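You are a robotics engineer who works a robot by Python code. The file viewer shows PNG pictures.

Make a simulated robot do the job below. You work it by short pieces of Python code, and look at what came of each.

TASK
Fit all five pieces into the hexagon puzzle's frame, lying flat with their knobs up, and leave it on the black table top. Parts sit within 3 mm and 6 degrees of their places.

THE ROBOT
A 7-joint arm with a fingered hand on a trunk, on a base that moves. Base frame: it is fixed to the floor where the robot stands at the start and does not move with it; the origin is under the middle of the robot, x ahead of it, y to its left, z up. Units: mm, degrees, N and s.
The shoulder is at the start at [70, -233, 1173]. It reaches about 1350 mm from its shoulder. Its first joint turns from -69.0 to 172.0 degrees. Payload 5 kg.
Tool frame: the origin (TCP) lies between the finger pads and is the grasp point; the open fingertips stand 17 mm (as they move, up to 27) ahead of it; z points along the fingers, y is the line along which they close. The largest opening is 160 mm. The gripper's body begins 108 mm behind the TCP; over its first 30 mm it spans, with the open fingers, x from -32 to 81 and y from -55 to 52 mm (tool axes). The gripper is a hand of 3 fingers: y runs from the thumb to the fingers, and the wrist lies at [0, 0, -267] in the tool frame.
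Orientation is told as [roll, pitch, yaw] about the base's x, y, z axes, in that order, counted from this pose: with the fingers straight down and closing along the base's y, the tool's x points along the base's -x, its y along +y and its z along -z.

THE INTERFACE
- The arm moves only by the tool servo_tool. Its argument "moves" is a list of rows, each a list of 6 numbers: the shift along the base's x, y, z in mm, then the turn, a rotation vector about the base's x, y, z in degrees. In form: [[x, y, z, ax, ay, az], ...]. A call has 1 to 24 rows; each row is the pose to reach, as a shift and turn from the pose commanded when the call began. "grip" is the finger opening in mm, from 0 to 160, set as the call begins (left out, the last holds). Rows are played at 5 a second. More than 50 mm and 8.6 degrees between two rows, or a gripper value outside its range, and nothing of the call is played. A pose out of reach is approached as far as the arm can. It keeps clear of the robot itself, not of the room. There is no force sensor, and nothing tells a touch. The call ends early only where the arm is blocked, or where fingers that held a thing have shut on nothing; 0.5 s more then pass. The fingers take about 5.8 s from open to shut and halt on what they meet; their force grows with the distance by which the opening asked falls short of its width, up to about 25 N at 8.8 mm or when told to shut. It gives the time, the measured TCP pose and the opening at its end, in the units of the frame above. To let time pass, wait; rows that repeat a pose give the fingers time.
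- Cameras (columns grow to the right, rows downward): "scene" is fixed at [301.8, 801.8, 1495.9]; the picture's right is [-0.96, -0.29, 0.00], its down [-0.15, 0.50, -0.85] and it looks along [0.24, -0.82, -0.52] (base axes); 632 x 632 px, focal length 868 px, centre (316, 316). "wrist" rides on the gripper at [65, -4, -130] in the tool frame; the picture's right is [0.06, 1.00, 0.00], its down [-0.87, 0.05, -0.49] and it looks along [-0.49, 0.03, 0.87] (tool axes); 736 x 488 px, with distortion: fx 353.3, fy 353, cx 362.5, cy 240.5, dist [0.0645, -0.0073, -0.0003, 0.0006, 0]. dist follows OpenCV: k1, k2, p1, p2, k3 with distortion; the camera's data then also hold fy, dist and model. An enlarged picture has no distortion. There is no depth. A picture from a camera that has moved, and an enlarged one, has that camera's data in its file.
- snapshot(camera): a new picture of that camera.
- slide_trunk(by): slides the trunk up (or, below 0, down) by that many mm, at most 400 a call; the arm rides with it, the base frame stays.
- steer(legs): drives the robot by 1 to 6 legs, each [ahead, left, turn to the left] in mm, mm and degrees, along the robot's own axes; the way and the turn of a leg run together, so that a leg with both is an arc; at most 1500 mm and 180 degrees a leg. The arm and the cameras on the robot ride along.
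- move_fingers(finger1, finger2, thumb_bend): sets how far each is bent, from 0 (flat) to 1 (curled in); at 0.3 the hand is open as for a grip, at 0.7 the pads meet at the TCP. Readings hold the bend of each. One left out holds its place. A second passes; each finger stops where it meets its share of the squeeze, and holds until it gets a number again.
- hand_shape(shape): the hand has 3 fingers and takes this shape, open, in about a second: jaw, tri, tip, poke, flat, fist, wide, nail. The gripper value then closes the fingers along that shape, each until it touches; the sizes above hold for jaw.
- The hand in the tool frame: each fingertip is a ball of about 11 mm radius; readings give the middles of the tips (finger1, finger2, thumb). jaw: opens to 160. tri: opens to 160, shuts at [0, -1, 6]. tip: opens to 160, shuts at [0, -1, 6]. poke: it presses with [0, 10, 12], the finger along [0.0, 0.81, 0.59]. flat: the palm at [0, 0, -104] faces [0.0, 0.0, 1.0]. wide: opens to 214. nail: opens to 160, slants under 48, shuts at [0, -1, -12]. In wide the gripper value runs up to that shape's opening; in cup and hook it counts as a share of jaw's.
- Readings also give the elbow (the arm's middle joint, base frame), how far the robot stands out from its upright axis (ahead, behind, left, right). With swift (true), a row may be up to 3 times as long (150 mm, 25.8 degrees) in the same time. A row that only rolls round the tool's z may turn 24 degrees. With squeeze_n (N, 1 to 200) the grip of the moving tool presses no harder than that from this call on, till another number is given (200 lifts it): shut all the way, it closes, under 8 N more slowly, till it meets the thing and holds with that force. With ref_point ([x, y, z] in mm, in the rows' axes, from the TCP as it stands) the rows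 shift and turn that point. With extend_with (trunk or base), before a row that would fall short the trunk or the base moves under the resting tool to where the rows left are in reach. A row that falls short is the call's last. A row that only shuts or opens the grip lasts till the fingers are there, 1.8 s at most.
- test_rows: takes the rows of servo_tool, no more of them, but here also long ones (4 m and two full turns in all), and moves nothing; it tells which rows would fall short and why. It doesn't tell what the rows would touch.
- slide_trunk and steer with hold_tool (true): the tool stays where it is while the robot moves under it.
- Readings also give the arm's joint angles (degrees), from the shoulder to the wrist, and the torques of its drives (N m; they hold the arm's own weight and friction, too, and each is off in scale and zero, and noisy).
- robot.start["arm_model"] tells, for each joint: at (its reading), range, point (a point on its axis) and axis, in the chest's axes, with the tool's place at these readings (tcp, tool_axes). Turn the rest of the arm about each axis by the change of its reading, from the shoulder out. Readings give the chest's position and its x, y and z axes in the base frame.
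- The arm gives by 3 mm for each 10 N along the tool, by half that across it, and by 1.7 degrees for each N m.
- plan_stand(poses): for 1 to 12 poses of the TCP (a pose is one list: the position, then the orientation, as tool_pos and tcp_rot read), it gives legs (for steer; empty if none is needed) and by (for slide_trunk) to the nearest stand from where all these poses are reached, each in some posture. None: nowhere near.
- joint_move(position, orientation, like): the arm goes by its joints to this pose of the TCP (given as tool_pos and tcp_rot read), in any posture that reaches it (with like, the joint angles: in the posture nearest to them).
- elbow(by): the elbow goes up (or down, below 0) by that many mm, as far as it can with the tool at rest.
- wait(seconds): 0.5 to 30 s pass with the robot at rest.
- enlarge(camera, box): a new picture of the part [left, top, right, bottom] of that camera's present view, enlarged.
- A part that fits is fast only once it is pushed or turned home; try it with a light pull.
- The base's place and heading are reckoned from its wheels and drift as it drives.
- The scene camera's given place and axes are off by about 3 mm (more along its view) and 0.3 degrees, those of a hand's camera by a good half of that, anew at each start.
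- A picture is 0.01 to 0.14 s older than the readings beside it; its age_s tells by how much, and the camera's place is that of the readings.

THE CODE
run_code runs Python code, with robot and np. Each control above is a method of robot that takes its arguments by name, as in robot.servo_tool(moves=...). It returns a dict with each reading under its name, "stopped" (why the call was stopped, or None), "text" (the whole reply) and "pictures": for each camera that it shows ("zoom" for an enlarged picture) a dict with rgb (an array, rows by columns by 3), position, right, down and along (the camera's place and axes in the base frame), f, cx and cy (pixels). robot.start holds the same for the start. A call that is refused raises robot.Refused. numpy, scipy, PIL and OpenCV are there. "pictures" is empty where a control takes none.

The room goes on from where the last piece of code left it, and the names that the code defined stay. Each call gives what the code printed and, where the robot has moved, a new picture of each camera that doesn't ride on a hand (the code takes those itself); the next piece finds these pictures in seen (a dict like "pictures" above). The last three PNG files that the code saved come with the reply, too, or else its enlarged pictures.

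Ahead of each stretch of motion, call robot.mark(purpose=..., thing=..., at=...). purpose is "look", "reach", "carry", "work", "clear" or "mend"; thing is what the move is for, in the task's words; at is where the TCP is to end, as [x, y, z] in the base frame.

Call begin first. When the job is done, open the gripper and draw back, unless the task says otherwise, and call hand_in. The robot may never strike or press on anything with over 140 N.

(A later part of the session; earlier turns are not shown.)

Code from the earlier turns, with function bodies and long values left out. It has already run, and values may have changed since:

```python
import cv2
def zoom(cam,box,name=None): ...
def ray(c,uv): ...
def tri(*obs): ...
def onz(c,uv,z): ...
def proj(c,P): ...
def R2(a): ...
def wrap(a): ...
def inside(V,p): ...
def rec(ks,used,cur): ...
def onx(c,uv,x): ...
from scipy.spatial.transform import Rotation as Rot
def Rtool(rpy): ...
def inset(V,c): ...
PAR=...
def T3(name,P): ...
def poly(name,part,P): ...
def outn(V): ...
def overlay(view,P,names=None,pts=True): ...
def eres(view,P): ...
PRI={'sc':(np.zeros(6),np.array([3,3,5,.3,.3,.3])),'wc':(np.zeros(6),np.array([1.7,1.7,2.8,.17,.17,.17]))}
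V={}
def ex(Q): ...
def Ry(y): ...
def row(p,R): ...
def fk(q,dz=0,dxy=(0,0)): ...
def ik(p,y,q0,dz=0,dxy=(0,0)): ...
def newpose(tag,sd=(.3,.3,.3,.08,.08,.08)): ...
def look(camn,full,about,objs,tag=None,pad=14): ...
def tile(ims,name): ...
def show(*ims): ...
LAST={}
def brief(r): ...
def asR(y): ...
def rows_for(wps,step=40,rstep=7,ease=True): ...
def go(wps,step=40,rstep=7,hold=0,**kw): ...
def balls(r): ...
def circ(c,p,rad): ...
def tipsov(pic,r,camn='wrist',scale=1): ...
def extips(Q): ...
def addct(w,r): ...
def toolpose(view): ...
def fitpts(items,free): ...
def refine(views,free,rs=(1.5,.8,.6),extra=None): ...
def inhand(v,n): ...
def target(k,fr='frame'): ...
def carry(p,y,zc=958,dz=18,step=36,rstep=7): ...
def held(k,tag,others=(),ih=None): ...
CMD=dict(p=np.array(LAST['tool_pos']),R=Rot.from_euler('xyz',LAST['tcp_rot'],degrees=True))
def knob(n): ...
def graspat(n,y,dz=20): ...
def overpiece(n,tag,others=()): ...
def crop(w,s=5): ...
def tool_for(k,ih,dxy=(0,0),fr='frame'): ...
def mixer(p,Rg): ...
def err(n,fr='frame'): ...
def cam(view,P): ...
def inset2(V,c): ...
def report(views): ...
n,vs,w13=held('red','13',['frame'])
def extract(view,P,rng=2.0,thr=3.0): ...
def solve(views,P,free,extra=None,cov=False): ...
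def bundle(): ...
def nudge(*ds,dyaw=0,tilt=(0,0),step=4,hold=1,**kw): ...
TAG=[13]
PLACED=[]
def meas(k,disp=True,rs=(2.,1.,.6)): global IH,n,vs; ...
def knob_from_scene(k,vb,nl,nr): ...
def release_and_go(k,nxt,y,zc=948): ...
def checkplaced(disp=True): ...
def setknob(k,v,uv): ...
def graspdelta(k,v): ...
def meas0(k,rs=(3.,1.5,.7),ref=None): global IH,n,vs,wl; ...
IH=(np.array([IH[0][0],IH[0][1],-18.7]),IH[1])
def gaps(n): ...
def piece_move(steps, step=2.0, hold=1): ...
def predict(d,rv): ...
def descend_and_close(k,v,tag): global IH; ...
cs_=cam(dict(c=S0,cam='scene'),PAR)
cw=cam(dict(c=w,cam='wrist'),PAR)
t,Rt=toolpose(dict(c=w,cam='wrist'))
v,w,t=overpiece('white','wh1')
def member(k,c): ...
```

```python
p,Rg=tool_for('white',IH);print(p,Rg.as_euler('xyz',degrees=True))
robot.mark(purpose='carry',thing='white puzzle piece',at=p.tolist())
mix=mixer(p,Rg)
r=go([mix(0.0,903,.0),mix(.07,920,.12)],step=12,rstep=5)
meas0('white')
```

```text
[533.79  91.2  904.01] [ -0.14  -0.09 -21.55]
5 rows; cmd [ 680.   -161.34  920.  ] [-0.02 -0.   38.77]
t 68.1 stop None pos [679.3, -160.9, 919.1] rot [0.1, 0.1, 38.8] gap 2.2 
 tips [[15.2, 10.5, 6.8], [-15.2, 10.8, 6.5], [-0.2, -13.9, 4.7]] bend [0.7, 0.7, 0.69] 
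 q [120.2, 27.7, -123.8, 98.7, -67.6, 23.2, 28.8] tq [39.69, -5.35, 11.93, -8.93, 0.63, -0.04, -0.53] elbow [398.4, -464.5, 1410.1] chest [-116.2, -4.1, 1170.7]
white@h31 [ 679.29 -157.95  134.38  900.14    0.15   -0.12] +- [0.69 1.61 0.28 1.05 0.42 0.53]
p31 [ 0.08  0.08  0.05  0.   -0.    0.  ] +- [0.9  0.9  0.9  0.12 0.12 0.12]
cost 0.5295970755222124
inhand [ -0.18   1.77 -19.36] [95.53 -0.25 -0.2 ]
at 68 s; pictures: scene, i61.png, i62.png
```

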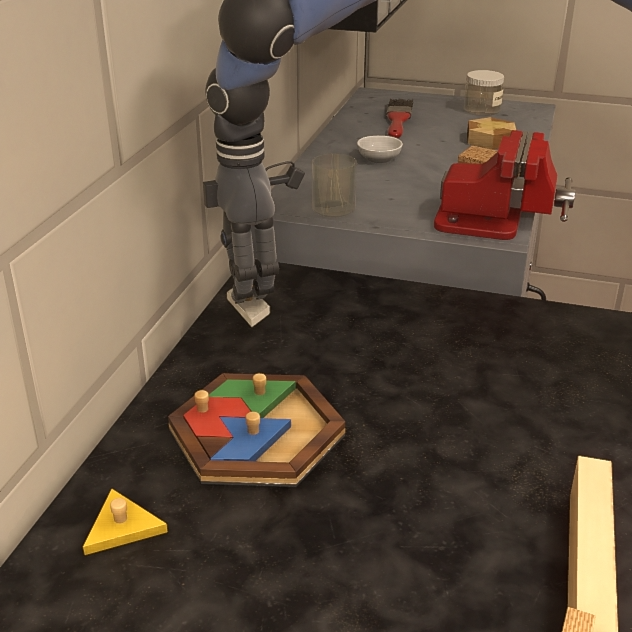

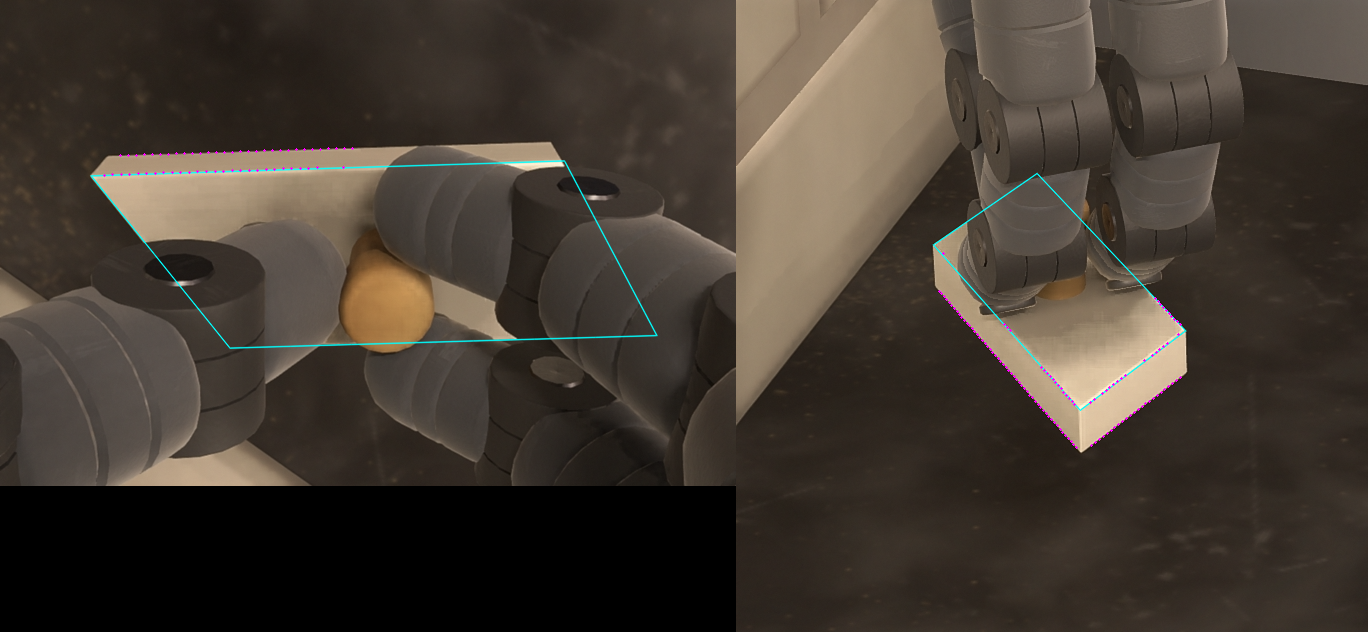

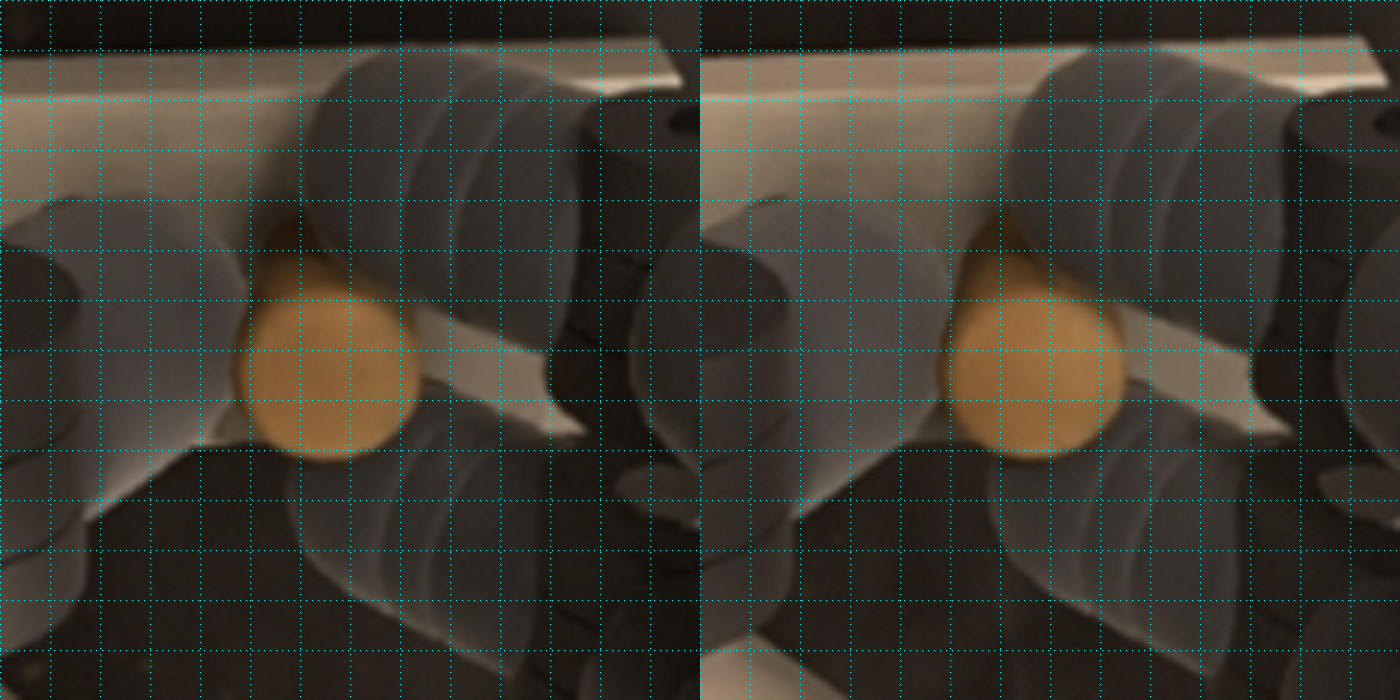

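```python
BIAS=np.array([-0.2,2.3,-0.3]);IH=(np.array([0.1,1.4,-19.8]),IH[1])
p,Rg=tool_for('white',IH,dxy=(0.3,-0.7));p=p-BIAS
mix=mixer(p,Rg)
r=go([mix(.3,947,.35),mix(.95,947,1),mix(1,933),mix(1,p[2]+14.2)],step=22,rstep=7,hold=2)
def meas(k,disp=True,rs=(2.,1.,.6)):
    global IH,n,vs
    TAG[0]+=1;tag=str(TAG[0]);n,vs,w=held(k,tag,['frame']+PLACED)
    newpose('p'+tag,(.9,.9,.9,.2,.2,.2))
    free=[n,'p'+tag,'frame']+PLACED
    for m in ['frame']+PLACED: PRI[m]=(PAR[m].copy(),np.array([.06,.06,.06]))
    refine(vs,free,rs=rs);IH=inhand(vs[0],n);print('inhand',IH[0],IH[1].as_euler('zxy',degrees=True))
    t,Rt=toolpose(vs[0]);print('tool-cmd',t-CMD['p'])
    for m in PLACED: err(m)
    if disp: show(overlay(vs[0],PAR),overlay(vs[1],PAR))
    return err(n)
e=meas('white');predict([0,0,0],[0,0,0]);show(overlay(vs[2],PAR))
```

```text
17 rows; cmd [534.34  87.53 918.06] [  0.25   0.2  -21.59]
t 71.5 stop None pos [534.3, 90.0, 918.3] rot [0.3, 0.3, -21.8] gap 3.5 
 tips [[14.9, 11.7, 5.3], [-15.2, 10.8, 6.5], [-0.2, -13.9, 4.7]] bend [0.7, 0.7, 0.68] 
 q [115.8, 12.2, -108.7, 108.7, -69.4, 19.6, 117.7] tq [39.33, 5.56, 13.43, -6.87, 0.77, -0.04, -0.56] elbow [455.2, -316.7, 1401.2] chest [-116.4, -2.4, 1171.4]
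white@h32 [534.35  91.94  74.18 898.95   0.57   1.88] +- [0.13 0.28 0.23 0.27 0.28 0.44]
p32 [ 1.95  0.31  1.26  0.11  0.15 -0.01] +- [0.23 0.31 0.22 0.09 0.07 0.06]
frame [585.86  68.62  13.96] +- [0.05 0.05 0.06]
red@in [ 651.71   70.37 -105.97] +- [0.06 0.08 0.07]
green@in [597.51  21.89  74.27] +- [0.07 0.07 0.06]
blue@in [ 581.13   90.82 -165.82] +- [0.06 0.05 0.07]
cost 25.559855605300644
inhand [ -0.74   1.57 -18.81] [95.99 -0.51  1.61]
tool-cmd [ 0.18  2.52 -0.32]
ERR red@in [ 0.8  -0.18  0.07]
ERR green@in [ 0.96 -0.13  0.31]
ERR blue@in [0.88 0.58 0.23]
ERR white@h32 xyz [-0.02  0.08 15.18] yaw 0.22 tilt [0.57 1.88]
ERR white@pred xyz [-0.02  0.08 15.18] yaw 0.22 tilt [0.57 1.88]
  edge 0 dir 164 wall [0.7  0.37]
  edge 1 dir 104 wall [0.64 0.47]
  edge 2 dir -16 blue@in [2.22 2.23]
  corner gaps [0.7, 0.37, 0.47, 2.51]
  corner heights [15.72 15.78 14.58 14.52]
at 72 s; pictures: scene, i63.png, i64.png
```

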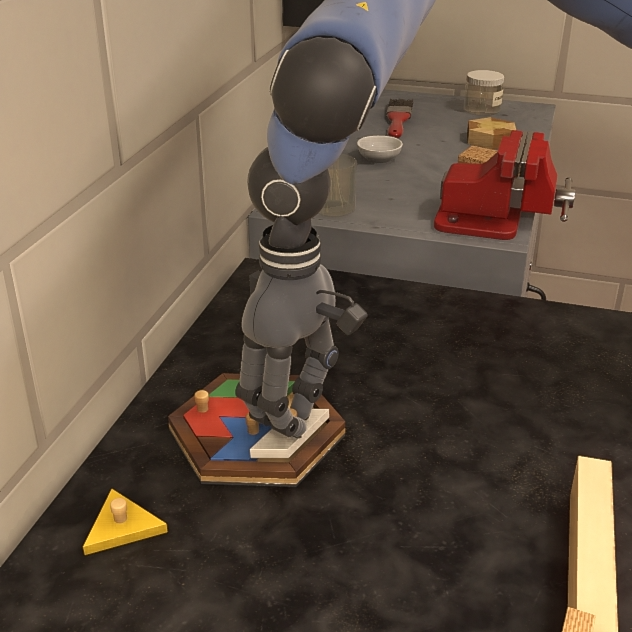

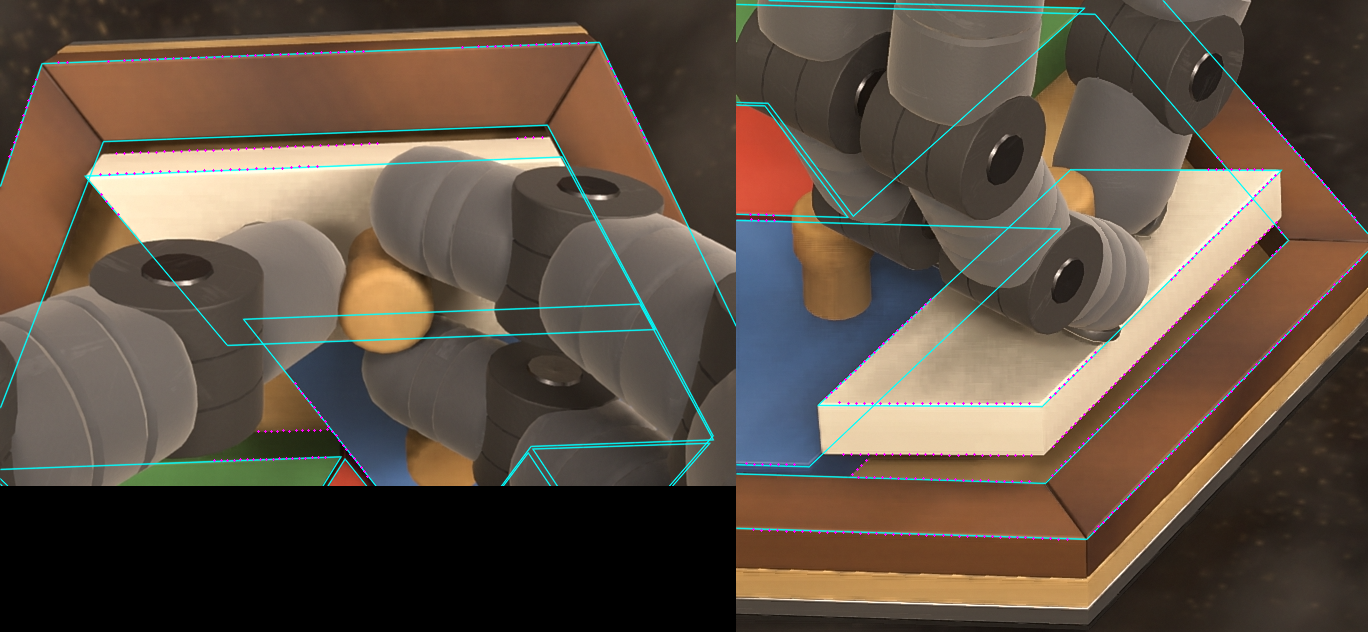

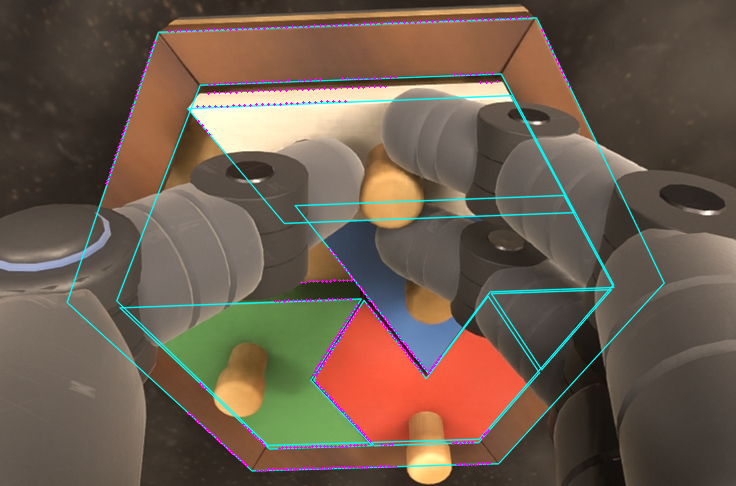

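```python
predict([0.65,-0.6,-7.5],[-0.45,-1.5,-0.15])
piece_move([([0.65,-0.6,-1.5],[-0.45,-1.5,-0.15]),([0.65,-0.6,-7.5],[-0.45,-1.5,-0.15])],step=2.)
e=meas('white');predict([0,0,0],[0,0,0])
```

```text
ERR white@pred xyz [ 0.34 -0.44  7.69] yaw 0.07 tilt [0.13 0.38]
  edge 0 dir 164 wall [1.35 1.24]
  edge 1 dir 104 wall [1.38 1.32]
  edge 2 dir -16 blue@in [1.28 1.5 ]
  corner gaps [1.35, 1.24, 1.28, 2.2]
  corner heights [7.79 7.81 7.57 7.54]
6 rows; cmd [534.19  87.17 910.58] [  0.39  -1.36 -21.74]
t 73.0 stop None pos [534.7, 90.9, 911.2] rot [0.4, -1.2, -21.8] gap 3.6 
 tips [[14.9, 11.7, 5.3], [-15.2, 10.8, 6.5], [-0.2, -13.9, 4.7]] bend [0.7, 0.7, 0.68] 
 q [116.0, 11.6, -109.6, 109.5, -68.7, 18.0, 118.6] tq [36.53, 5.55, 12.95, -5.09, 0.85, -0.06, -0.43] elbow [454.4, -314.5, 1405.5] chest [-116.5, -2.2, 1171.4]
white@h33 [534.47  94.23  75.9  892.55   4.19  -1.17] +- [0.23 0.98 0.59 0.61 1.02 0.47]
p33 [-0.68  0.3  -1.7   0.03 -0.17 -0.03] +- [0.22 0.3  0.23 0.09 0.07 0.07]
frame [585.98  68.6   13.99] +- [0.07 0.05 0.07]
red@in [ 651.72   70.38 -105.98] +- [0.06 0.06 0.06]
green@in [597.45  21.86  74.3 ] +- [0.09 0.07 0.08]
blue@in [ 581.08   90.85 -165.87] +- [0.1  0.07 0.11]
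cost 49.433966256412084
inhand [ -1.13   3.22 -17.76] [97.68  3.86  1.77]
tool-cmd [-0.3   3.67 -0.28]
ERR red@in [ 0.69 -0.19  0.02]
ERR green@in [ 0.75 -0.15  0.31]
ERR blue@in [0.73 0.64 0.14]
ERR white@h33 xyz [0.   2.42 8.78] yaw 1.91 tilt [ 4.19 -1.17]
ERR white@pred xyz [0.   2.42 8.78] yaw 1.91 tilt [ 4.18 -1.17]
  edge 0 dir 166 wall [ 1.9 -0.8]
  edge 1 dir 106 wall [-2.16 -3.47]
  edge 2 dir -14 blue@in [3.88 1.39]
  corner gaps [1.9, -2.16, -3.47, 1.39]
  corner heights [ 5.04 11.33 12.95  6.66]
at 73 s; pictures: scene, i65.png
```

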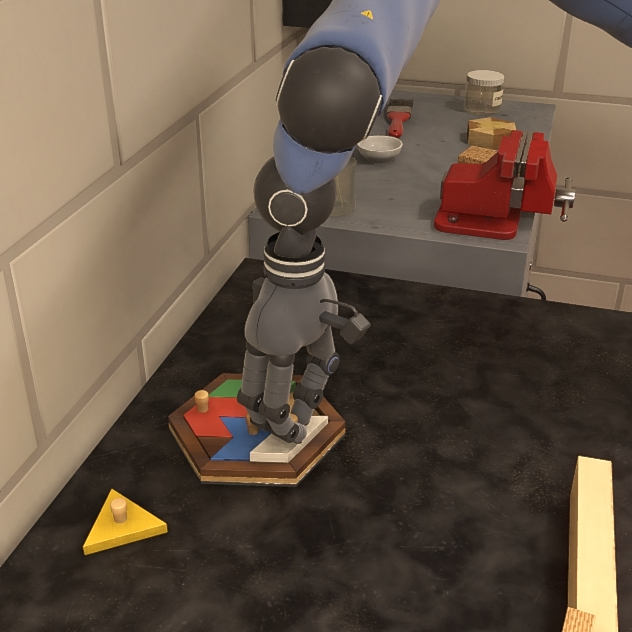

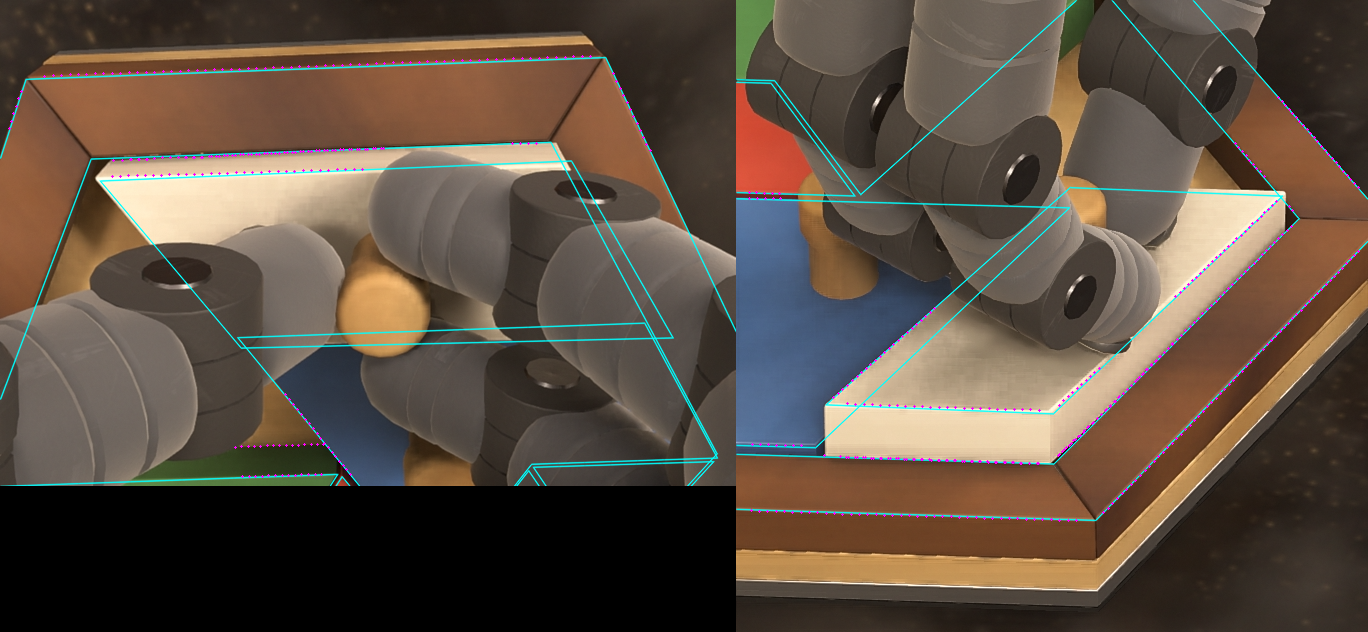

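```python
up=lambda im,s=2:cv2.resize(im,None,fx=s,fy=s,interpolation=cv2.INTER_CUBIC)
show(up(vs[0]['c']['rgb']));show(up(vs[1]['c']['rgb']))
```

```text
at 73 s; pictures: i66.png, i67.png
```

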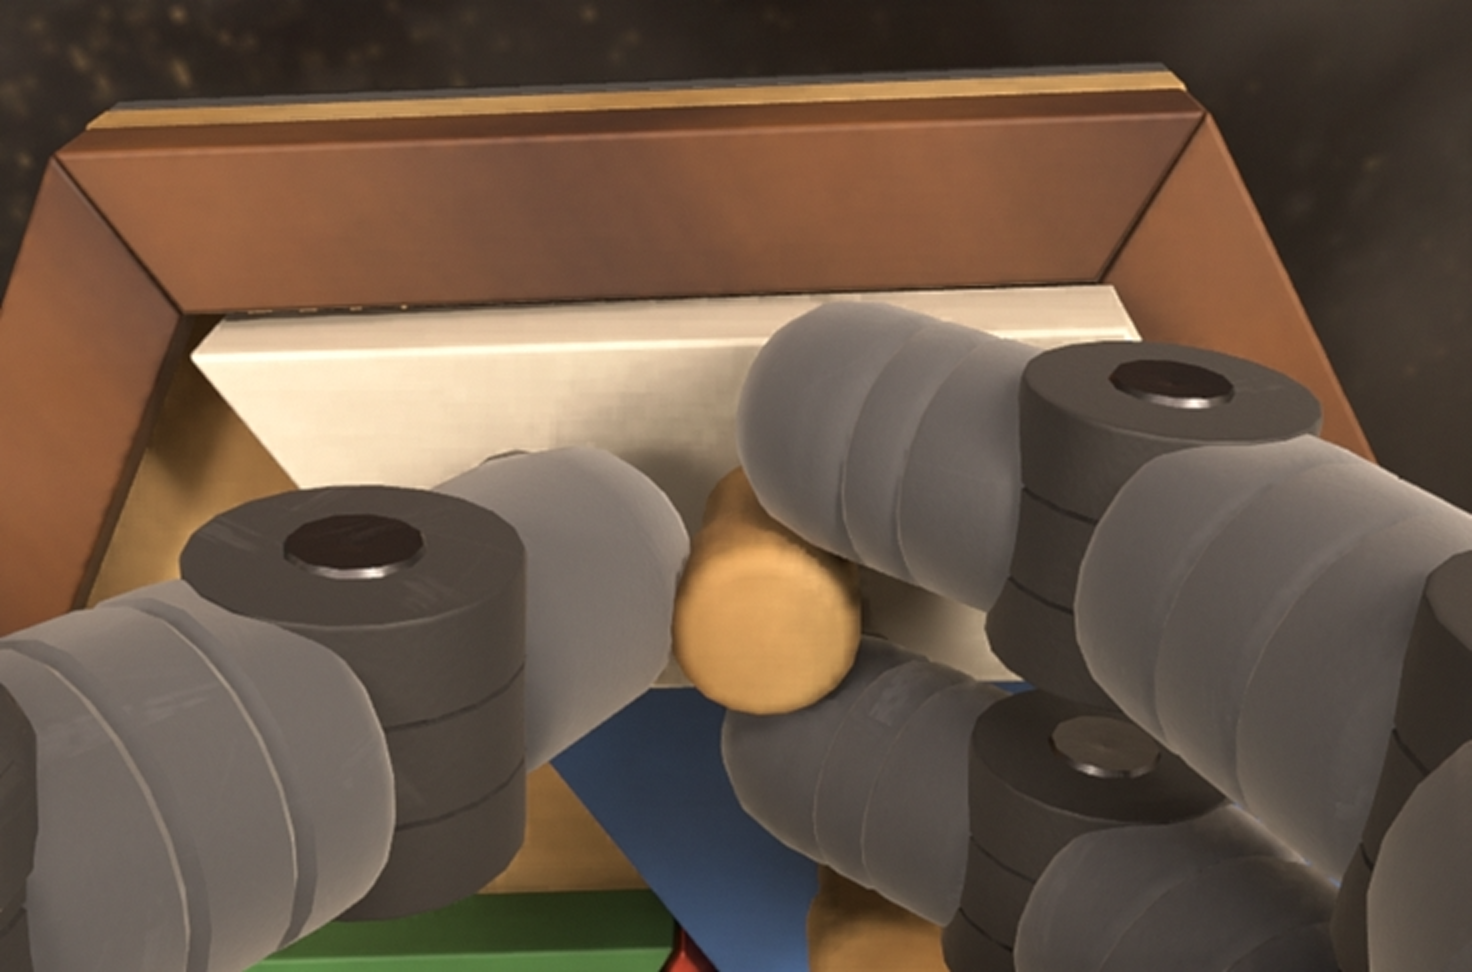

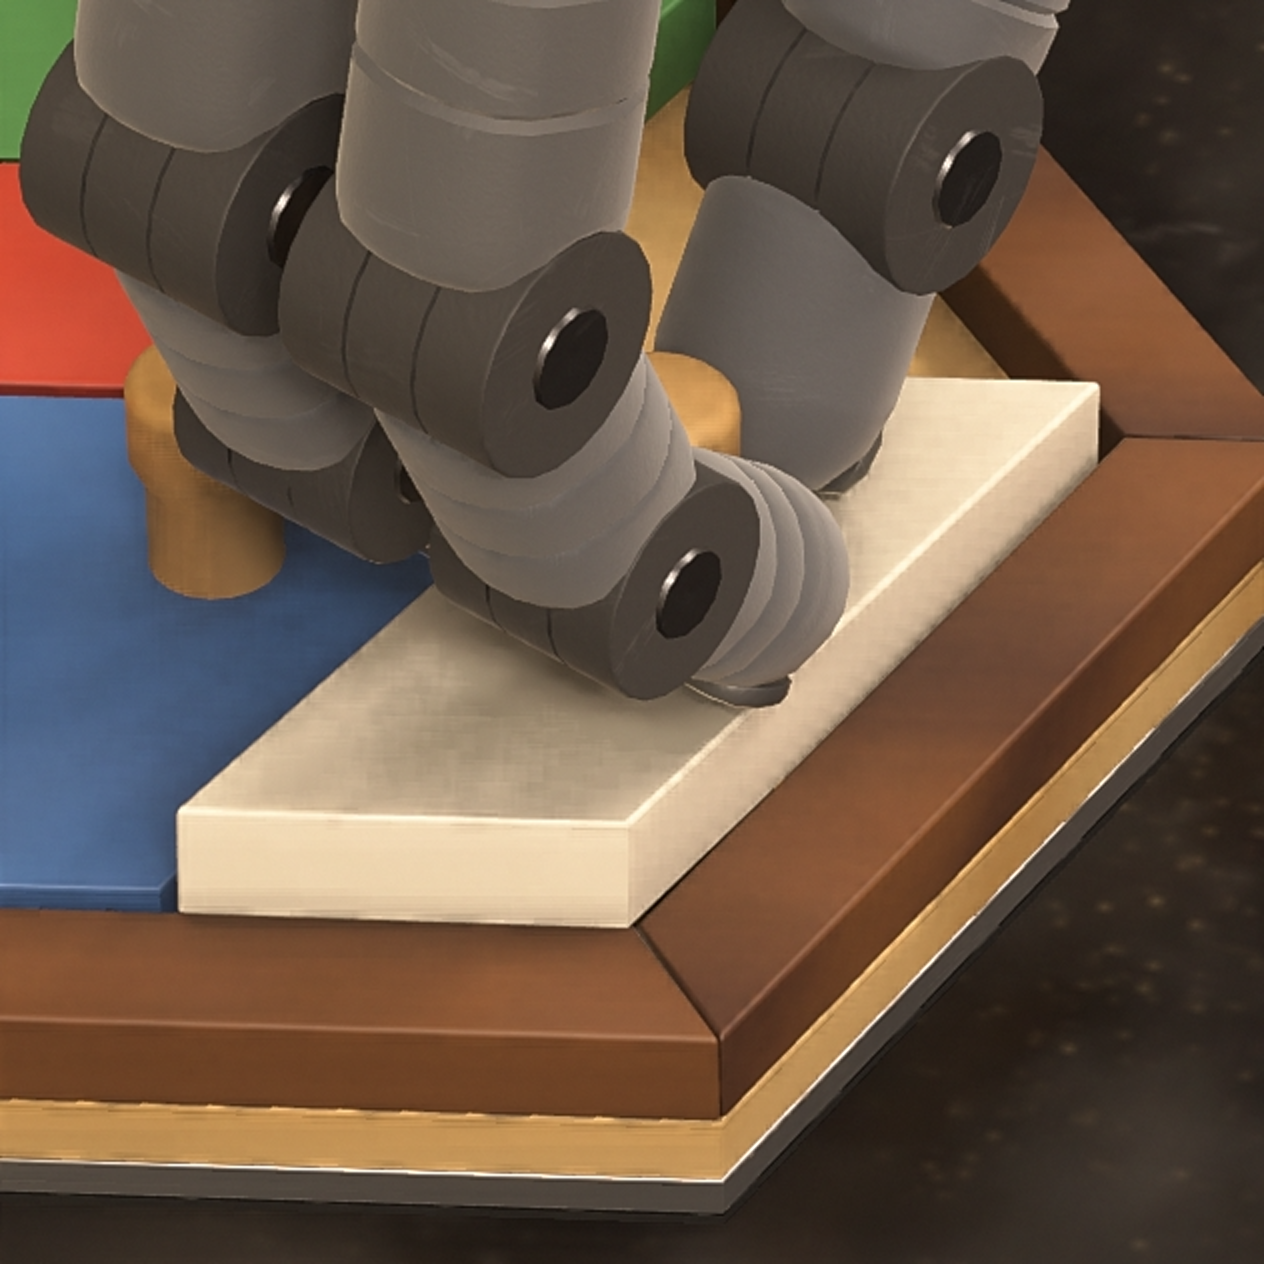

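```python
PAR['frame']=np.array([585.87,68.63,13.97]);PAR['blue@in']=np.array([581.13,90.82,-165.82])
def fitc(items,free):
    def e(Q): return np.concatenate([(proj(cam(v,Q),poly(m,part,Q)[list(ob)])-(np.array(list(ob.values()))+.5)/2).ravel() for v,m,part,ob in items])
    solve([],PAR,free,e,cov=True);print(e(PAR))
fitc([(vs[0],n,'top',{0:(189,357),1:(1141,336)}),(vs[0],n,'bot',{0:(226,316),1:(1112,285)}),(vs[0],'frame','in',{3:(183,313),2:(1100,282)}),(vs[0],'frame','out',{3:(53,158),2:(1207,112)}),
 (vs[1],n,'top',{0:(1099,383),1:(629,822),2:(176,810)}),(vs[1],n,'bot',{1:(629,927),2:(177,913)}),(vs[1],'frame','in',{3:(1125,437),2:(635,925)})],[n,'p33'])
predict([0,0,0],[0,0,0]);IH=inhand(vs[0],n);print(IH[0],IH[1].as_euler('zxy',degrees=True),toolpose(vs[0])[0]-CMD['p'])
t,Rt=toolpose(vs[0]);print('blue knob in tool',Rt.T@(np.r_[knob('blue@in'),905]-t))
```

```text
white@h33 [534.65  93.1   74.98 891.98   3.77   0.44] +- [0.13 0.22 0.16 0.27 0.33 0.49]
p33 [-0.26  0.24 -0.92  0.08  0.04 -0.03] +- [0.52 0.6  0.35 0.19 0.18 0.13]
[-0.04  0.87 -6.14 -3.28  0.59 -0.69  0.48  0.17 -0.18  0.99 -0.42 -0.01  0.05 -1.05  0.58  0.46  0.24 -0.13 -0.3   0.42 -0.42  0.42 -0.22 -1.44
  0.43 -0.44  0.29 -0.2   0.11  1.09]
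ERR white@pred xyz [0.28 1.24 8.21] yaw 1.01 tilt [3.77 0.44]
  edge 0 dir 165 wall [1.4  0.01]
  edge 1 dir 105 wall [-0.92 -1.63]
  edge 2 dir -15 blue@in [2.86 1.77]
  corner gaps [1.4, -0.92, -1.63, 1.77]
  corner heights [ 5.61 10.72 11.11  6.  ]
[ -0.43   2.2  -18.86] [96.79  2.91  2.9 ] [-0.35  3.73  0.25]
blue knob in tool [-43.35  19.18   6.8 ]
at 73 s; pictures: none, as the robot has not moved
```

```python
robot.mark(purpose='mend',thing='white puzzle piece',at=(CMD['p']+[0,-2,0]).tolist())
piece_move([([0.1,-2.0,0.3],[0,0,-0.7])],step=1.)
IH=(np.array([-0.5,1.8,-19.]),Rot.from_euler('zxy',[96.5,1.5,2.2],degrees=True))
def wskip():
    for v in vs: v['balls']=[(p,r-2) for p,r in balls(LAST)]
e=meas('white');predict([0,0,0],[0,0,0]);show(up(vs[0]['c']['rgb']));show(up(vs[1]['c']['rgb']))
```

```text
4 rows; cmd [534.26  85.18 910.88] [  0.39  -1.36 -22.44]
t 73.9 stop None pos [534.5, 87.3, 911.0] rot [0.4, -1.1, -22.2] gap 3.5 
 tips [[14.9, 11.7, 5.3], [-15.2, 10.8, 6.5], [-0.2, -13.9, 4.7]] bend [0.7, 0.7, 0.69] 
 q [116.0, 11.9, -109.6, 109.7, -68.7, 17.9, 119.0] tq [38.21, 5.46, 12.6, -4.3, 0.51, -0.14, -0.49] elbow [454.9, -314.7, 1404.6] chest [-116.4, -2.3, 1171.4]
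white@h34 [534.31  90.95  73.79 892.23   1.23  -0.49] +- [0.15 0.59 0.26 0.48 0.29 0.44]
p34 [-0.71  1.15 -0.67 -0.07 -0.35  0.  ] +- [0.24 0.34 0.24 0.1  0.07 0.07]
frame [586.12  68.48  13.99] +- [0.08 0.09 0.06]
red@in [ 651.72   70.39 -106.  ] +- [0.06 0.06 0.06]
green@in [597.38  21.82  74.33] +- [0.1  0.08 0.08]
blue@in [ 581.09   90.91 -165.87] +- [0.09 0.1  0.11]
cost 67.1813858022974
inhand [ -1.14   2.65 -17.28] [95.98  0.82  1.44]
tool-cmd [-0.34  2.91 -1.37]
ERR red@in [ 0.55 -0.04  0.01]
ERR green@in [ 0.54 -0.06  0.35]
ERR blue@in [0.6  0.82 0.14]
ERR white@h34 xyz [-0.3  -0.75  8.46] yaw -0.19 tilt [ 1.23 -0.49]
ERR white@pred xyz [-0.3  -0.75  8.46] yaw -0.19 tilt [ 1.23 -0.49]
  edge 0 dir 164 wall [0.7  0.97]
  edge 1 dir 104 wall [1.37 1.52]
  edge 2 dir -16 blue@in [1.17 1.65]
  corner gaps [0.7, 0.97, 1.17, 2.67]
  corner heights [7.3  9.2  9.75 7.84]
at 74 s; pictures: scene, i68.png, i69.png, i70.png
```

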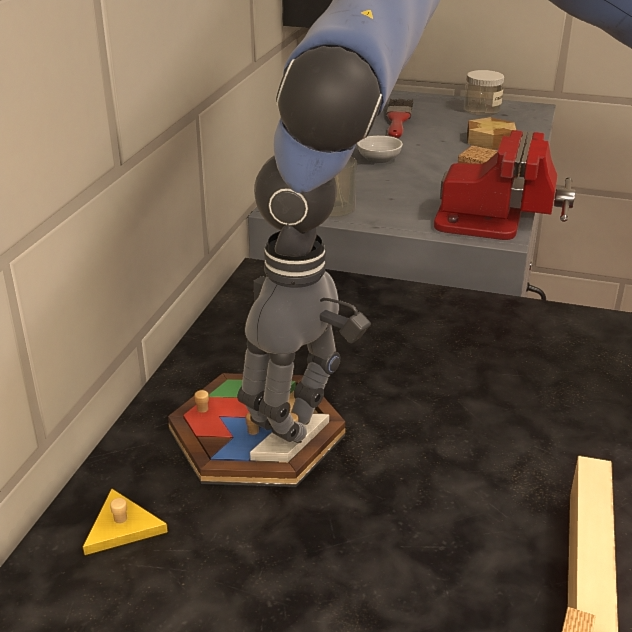

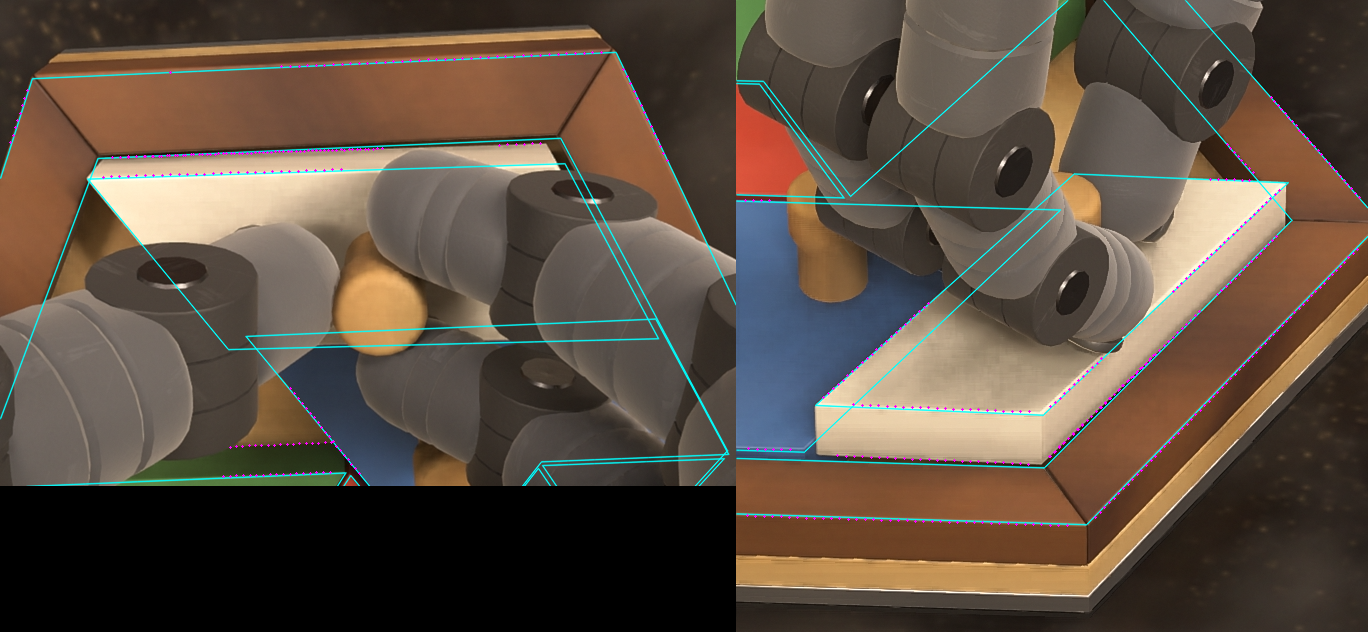

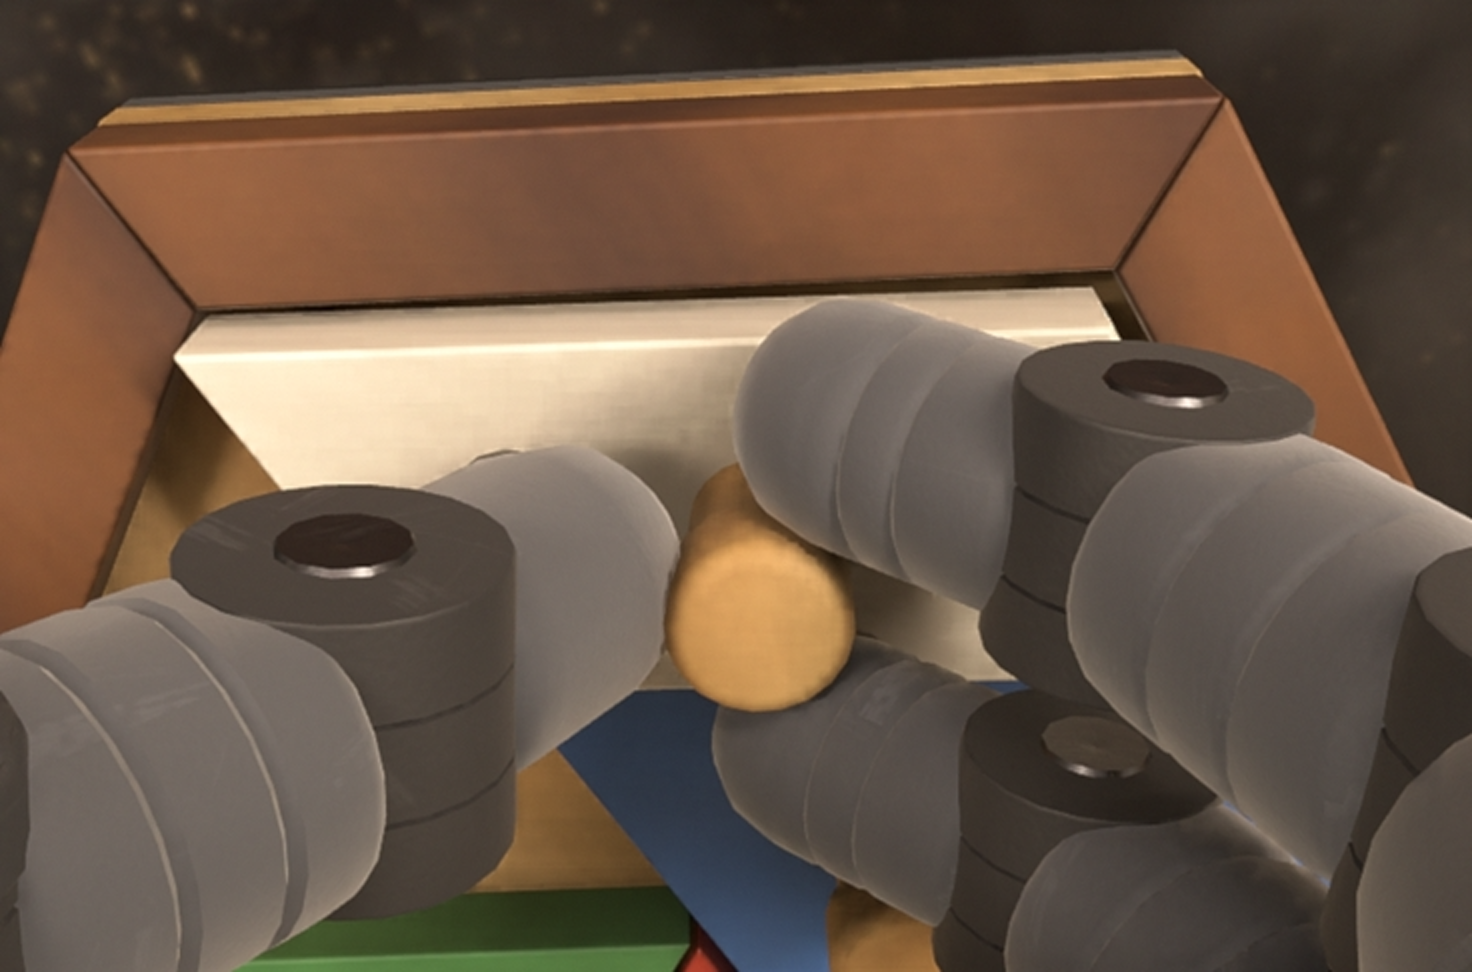

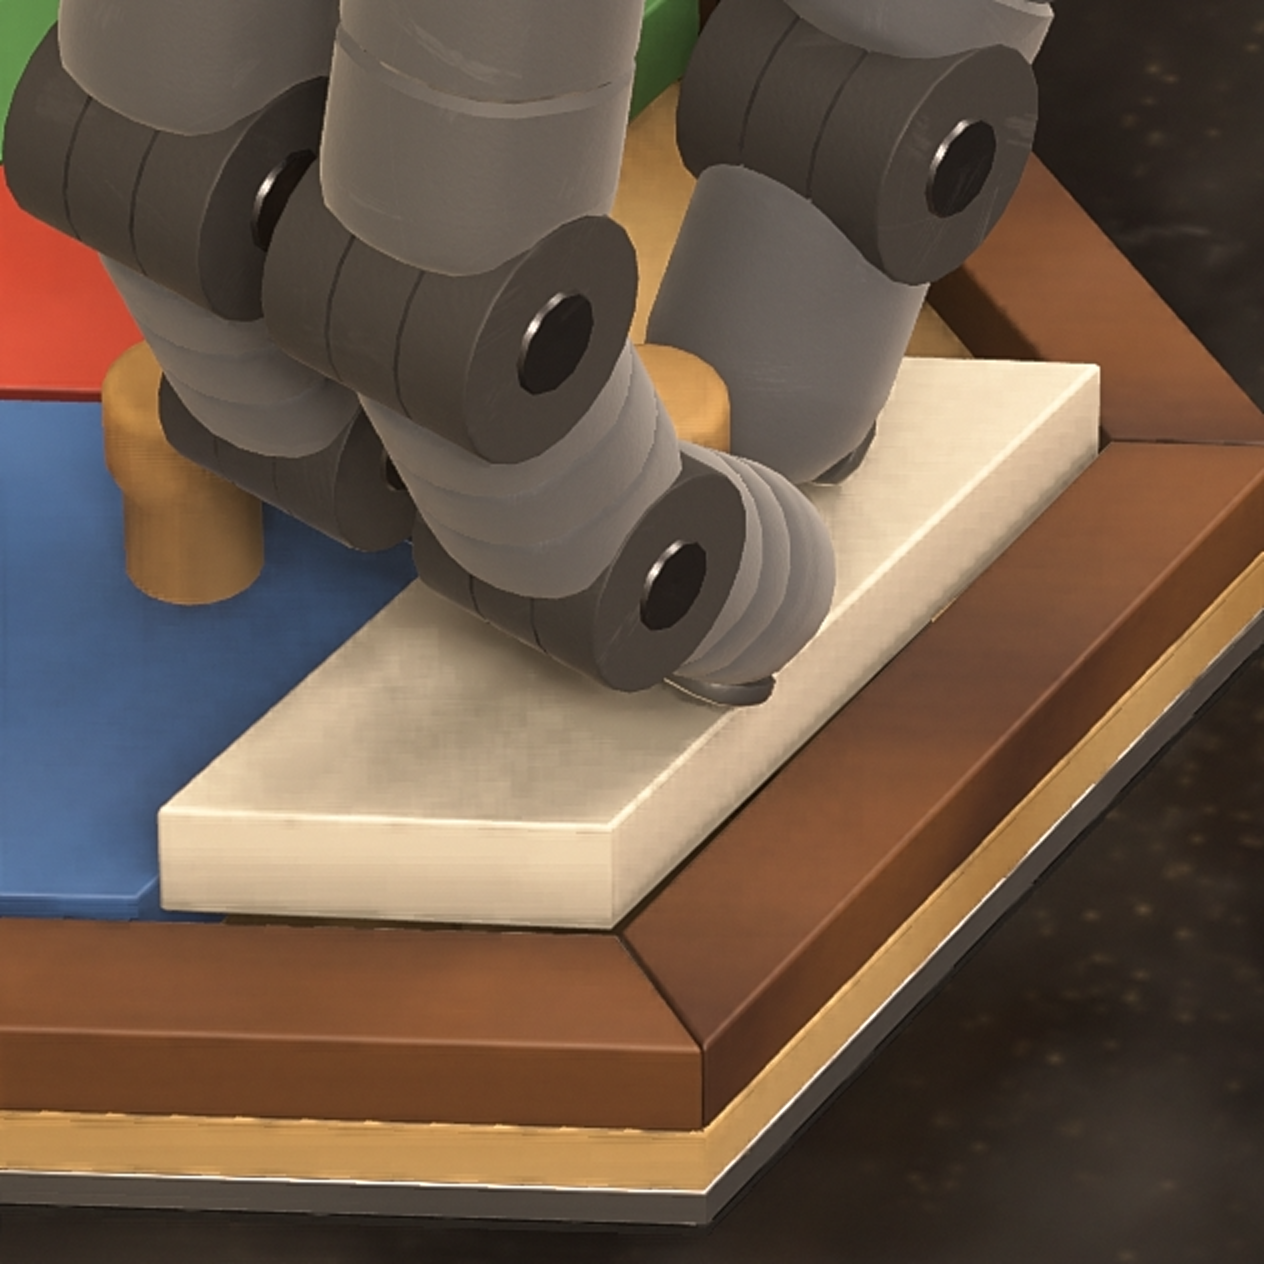

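```python
SAVE={'frame':np.array([585.87,68.63,13.97]),'blue@in':np.array([581.13,90.82,-165.82]),'green@in':np.array([597.5,21.9,74.27]),'red@in':np.array([651.7,70.35,-105.95])}
PAR.update({k:v.copy() for k,v in SAVE.items()})
robot.mark(purpose='carry',thing='white puzzle piece',at=(CMD['p']+[0,1.3,-7.7]).tolist())
piece_move([([0,0,-3.2],[-0.3,0,0.1]),([0.0,1.4,-7.7],[-0.9,0,0.3])],step=2.)
IH=(np.array([-0.6,1.8,-19.]),Rot.from_euler('zxy',[96.1,0.8,1.6],degrees=True))
e=meas('white',disp=False);predict([0,0,0],[0,0,0]);show(overlay(vs[0],PAR),overlay(vs[1],PAR));show(up(vs[0]['c']['rgb']));show(up(vs[1]['c']['rgb']))
```

```text
6 rows; cmd [534.27  87.02 903.23] [ -0.45  -1.7  -22.12]
t 75.2 stop None pos [534.7, 88.1, 903.4] rot [-0.3, -1.6, -22.1] gap 3.4 
 tips [[14.9, 11.7, 5.3], [-15.2, 10.8, 6.5], [-0.2, -13.9, 4.7]] bend [0.7, 0.7, 0.69] 
 q [115.6, 11.2, -110.0, 109.3, -69.1, 17.5, 119.1] tq [37.51, 6.56, 12.39, -5.18, 0.51, -0.17, -0.48] elbow [455.6, -307.2, 1400.9] chest [-116.4, -2.2, 1171.4]
white@h35 [534.67  91.43  73.44 884.54  -0.08   0.02] +- [0.19 0.39 0.41 0.4  0.34 0.71]
p35 [-0.74  1.01 -0.93  0.05 -0.3   0.01] +- [0.25 0.35 0.27 0.1  0.08 0.09]
frame [585.97  68.62  14.06] +- [0.07 0.05 0.1 ]
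red@in [ 651.69   70.36 -105.96] +- [0.06 0.06 0.06]
green@in [597.22  21.88  74.29] +- [0.14 0.06 0.07]
blue@in [ 580.83   90.87 -166.04] +- [0.18 0.08 0.19]
cost 71.69162261506847
inhand [ -1.01   2.2  -17.69] [95.66  0.06  1.78]
tool-cmd [ 0.    2.24 -0.96]
ERR red@in [ 0.67 -0.29 -0.02]
ERR green@in [ 0.47 -0.17  0.24]
ERR blue@in [ 0.52  0.64 -0.09]
ERR white@h35 xyz [ 0.23 -0.34  0.78] yaw -0.62 tilt [-0.08  0.02]
ERR white@pred xyz [ 0.23 -0.34  0.78] yaw -0.62 tilt [-0.08  0.02]
  edge 0 dir 163 wall [0.71 1.6 ]
  edge 1 dir 103 wall [1.34 1.79]
  edge 2 dir -17 blue@in [0.54 1.28]
  corner gaps [0.71, 1.34, 0.54, 2.29]
  corner heights [0.85 0.72 0.7  0.82]
at 75 s; pictures: scene, i71.png, i72.png, i73.png
```

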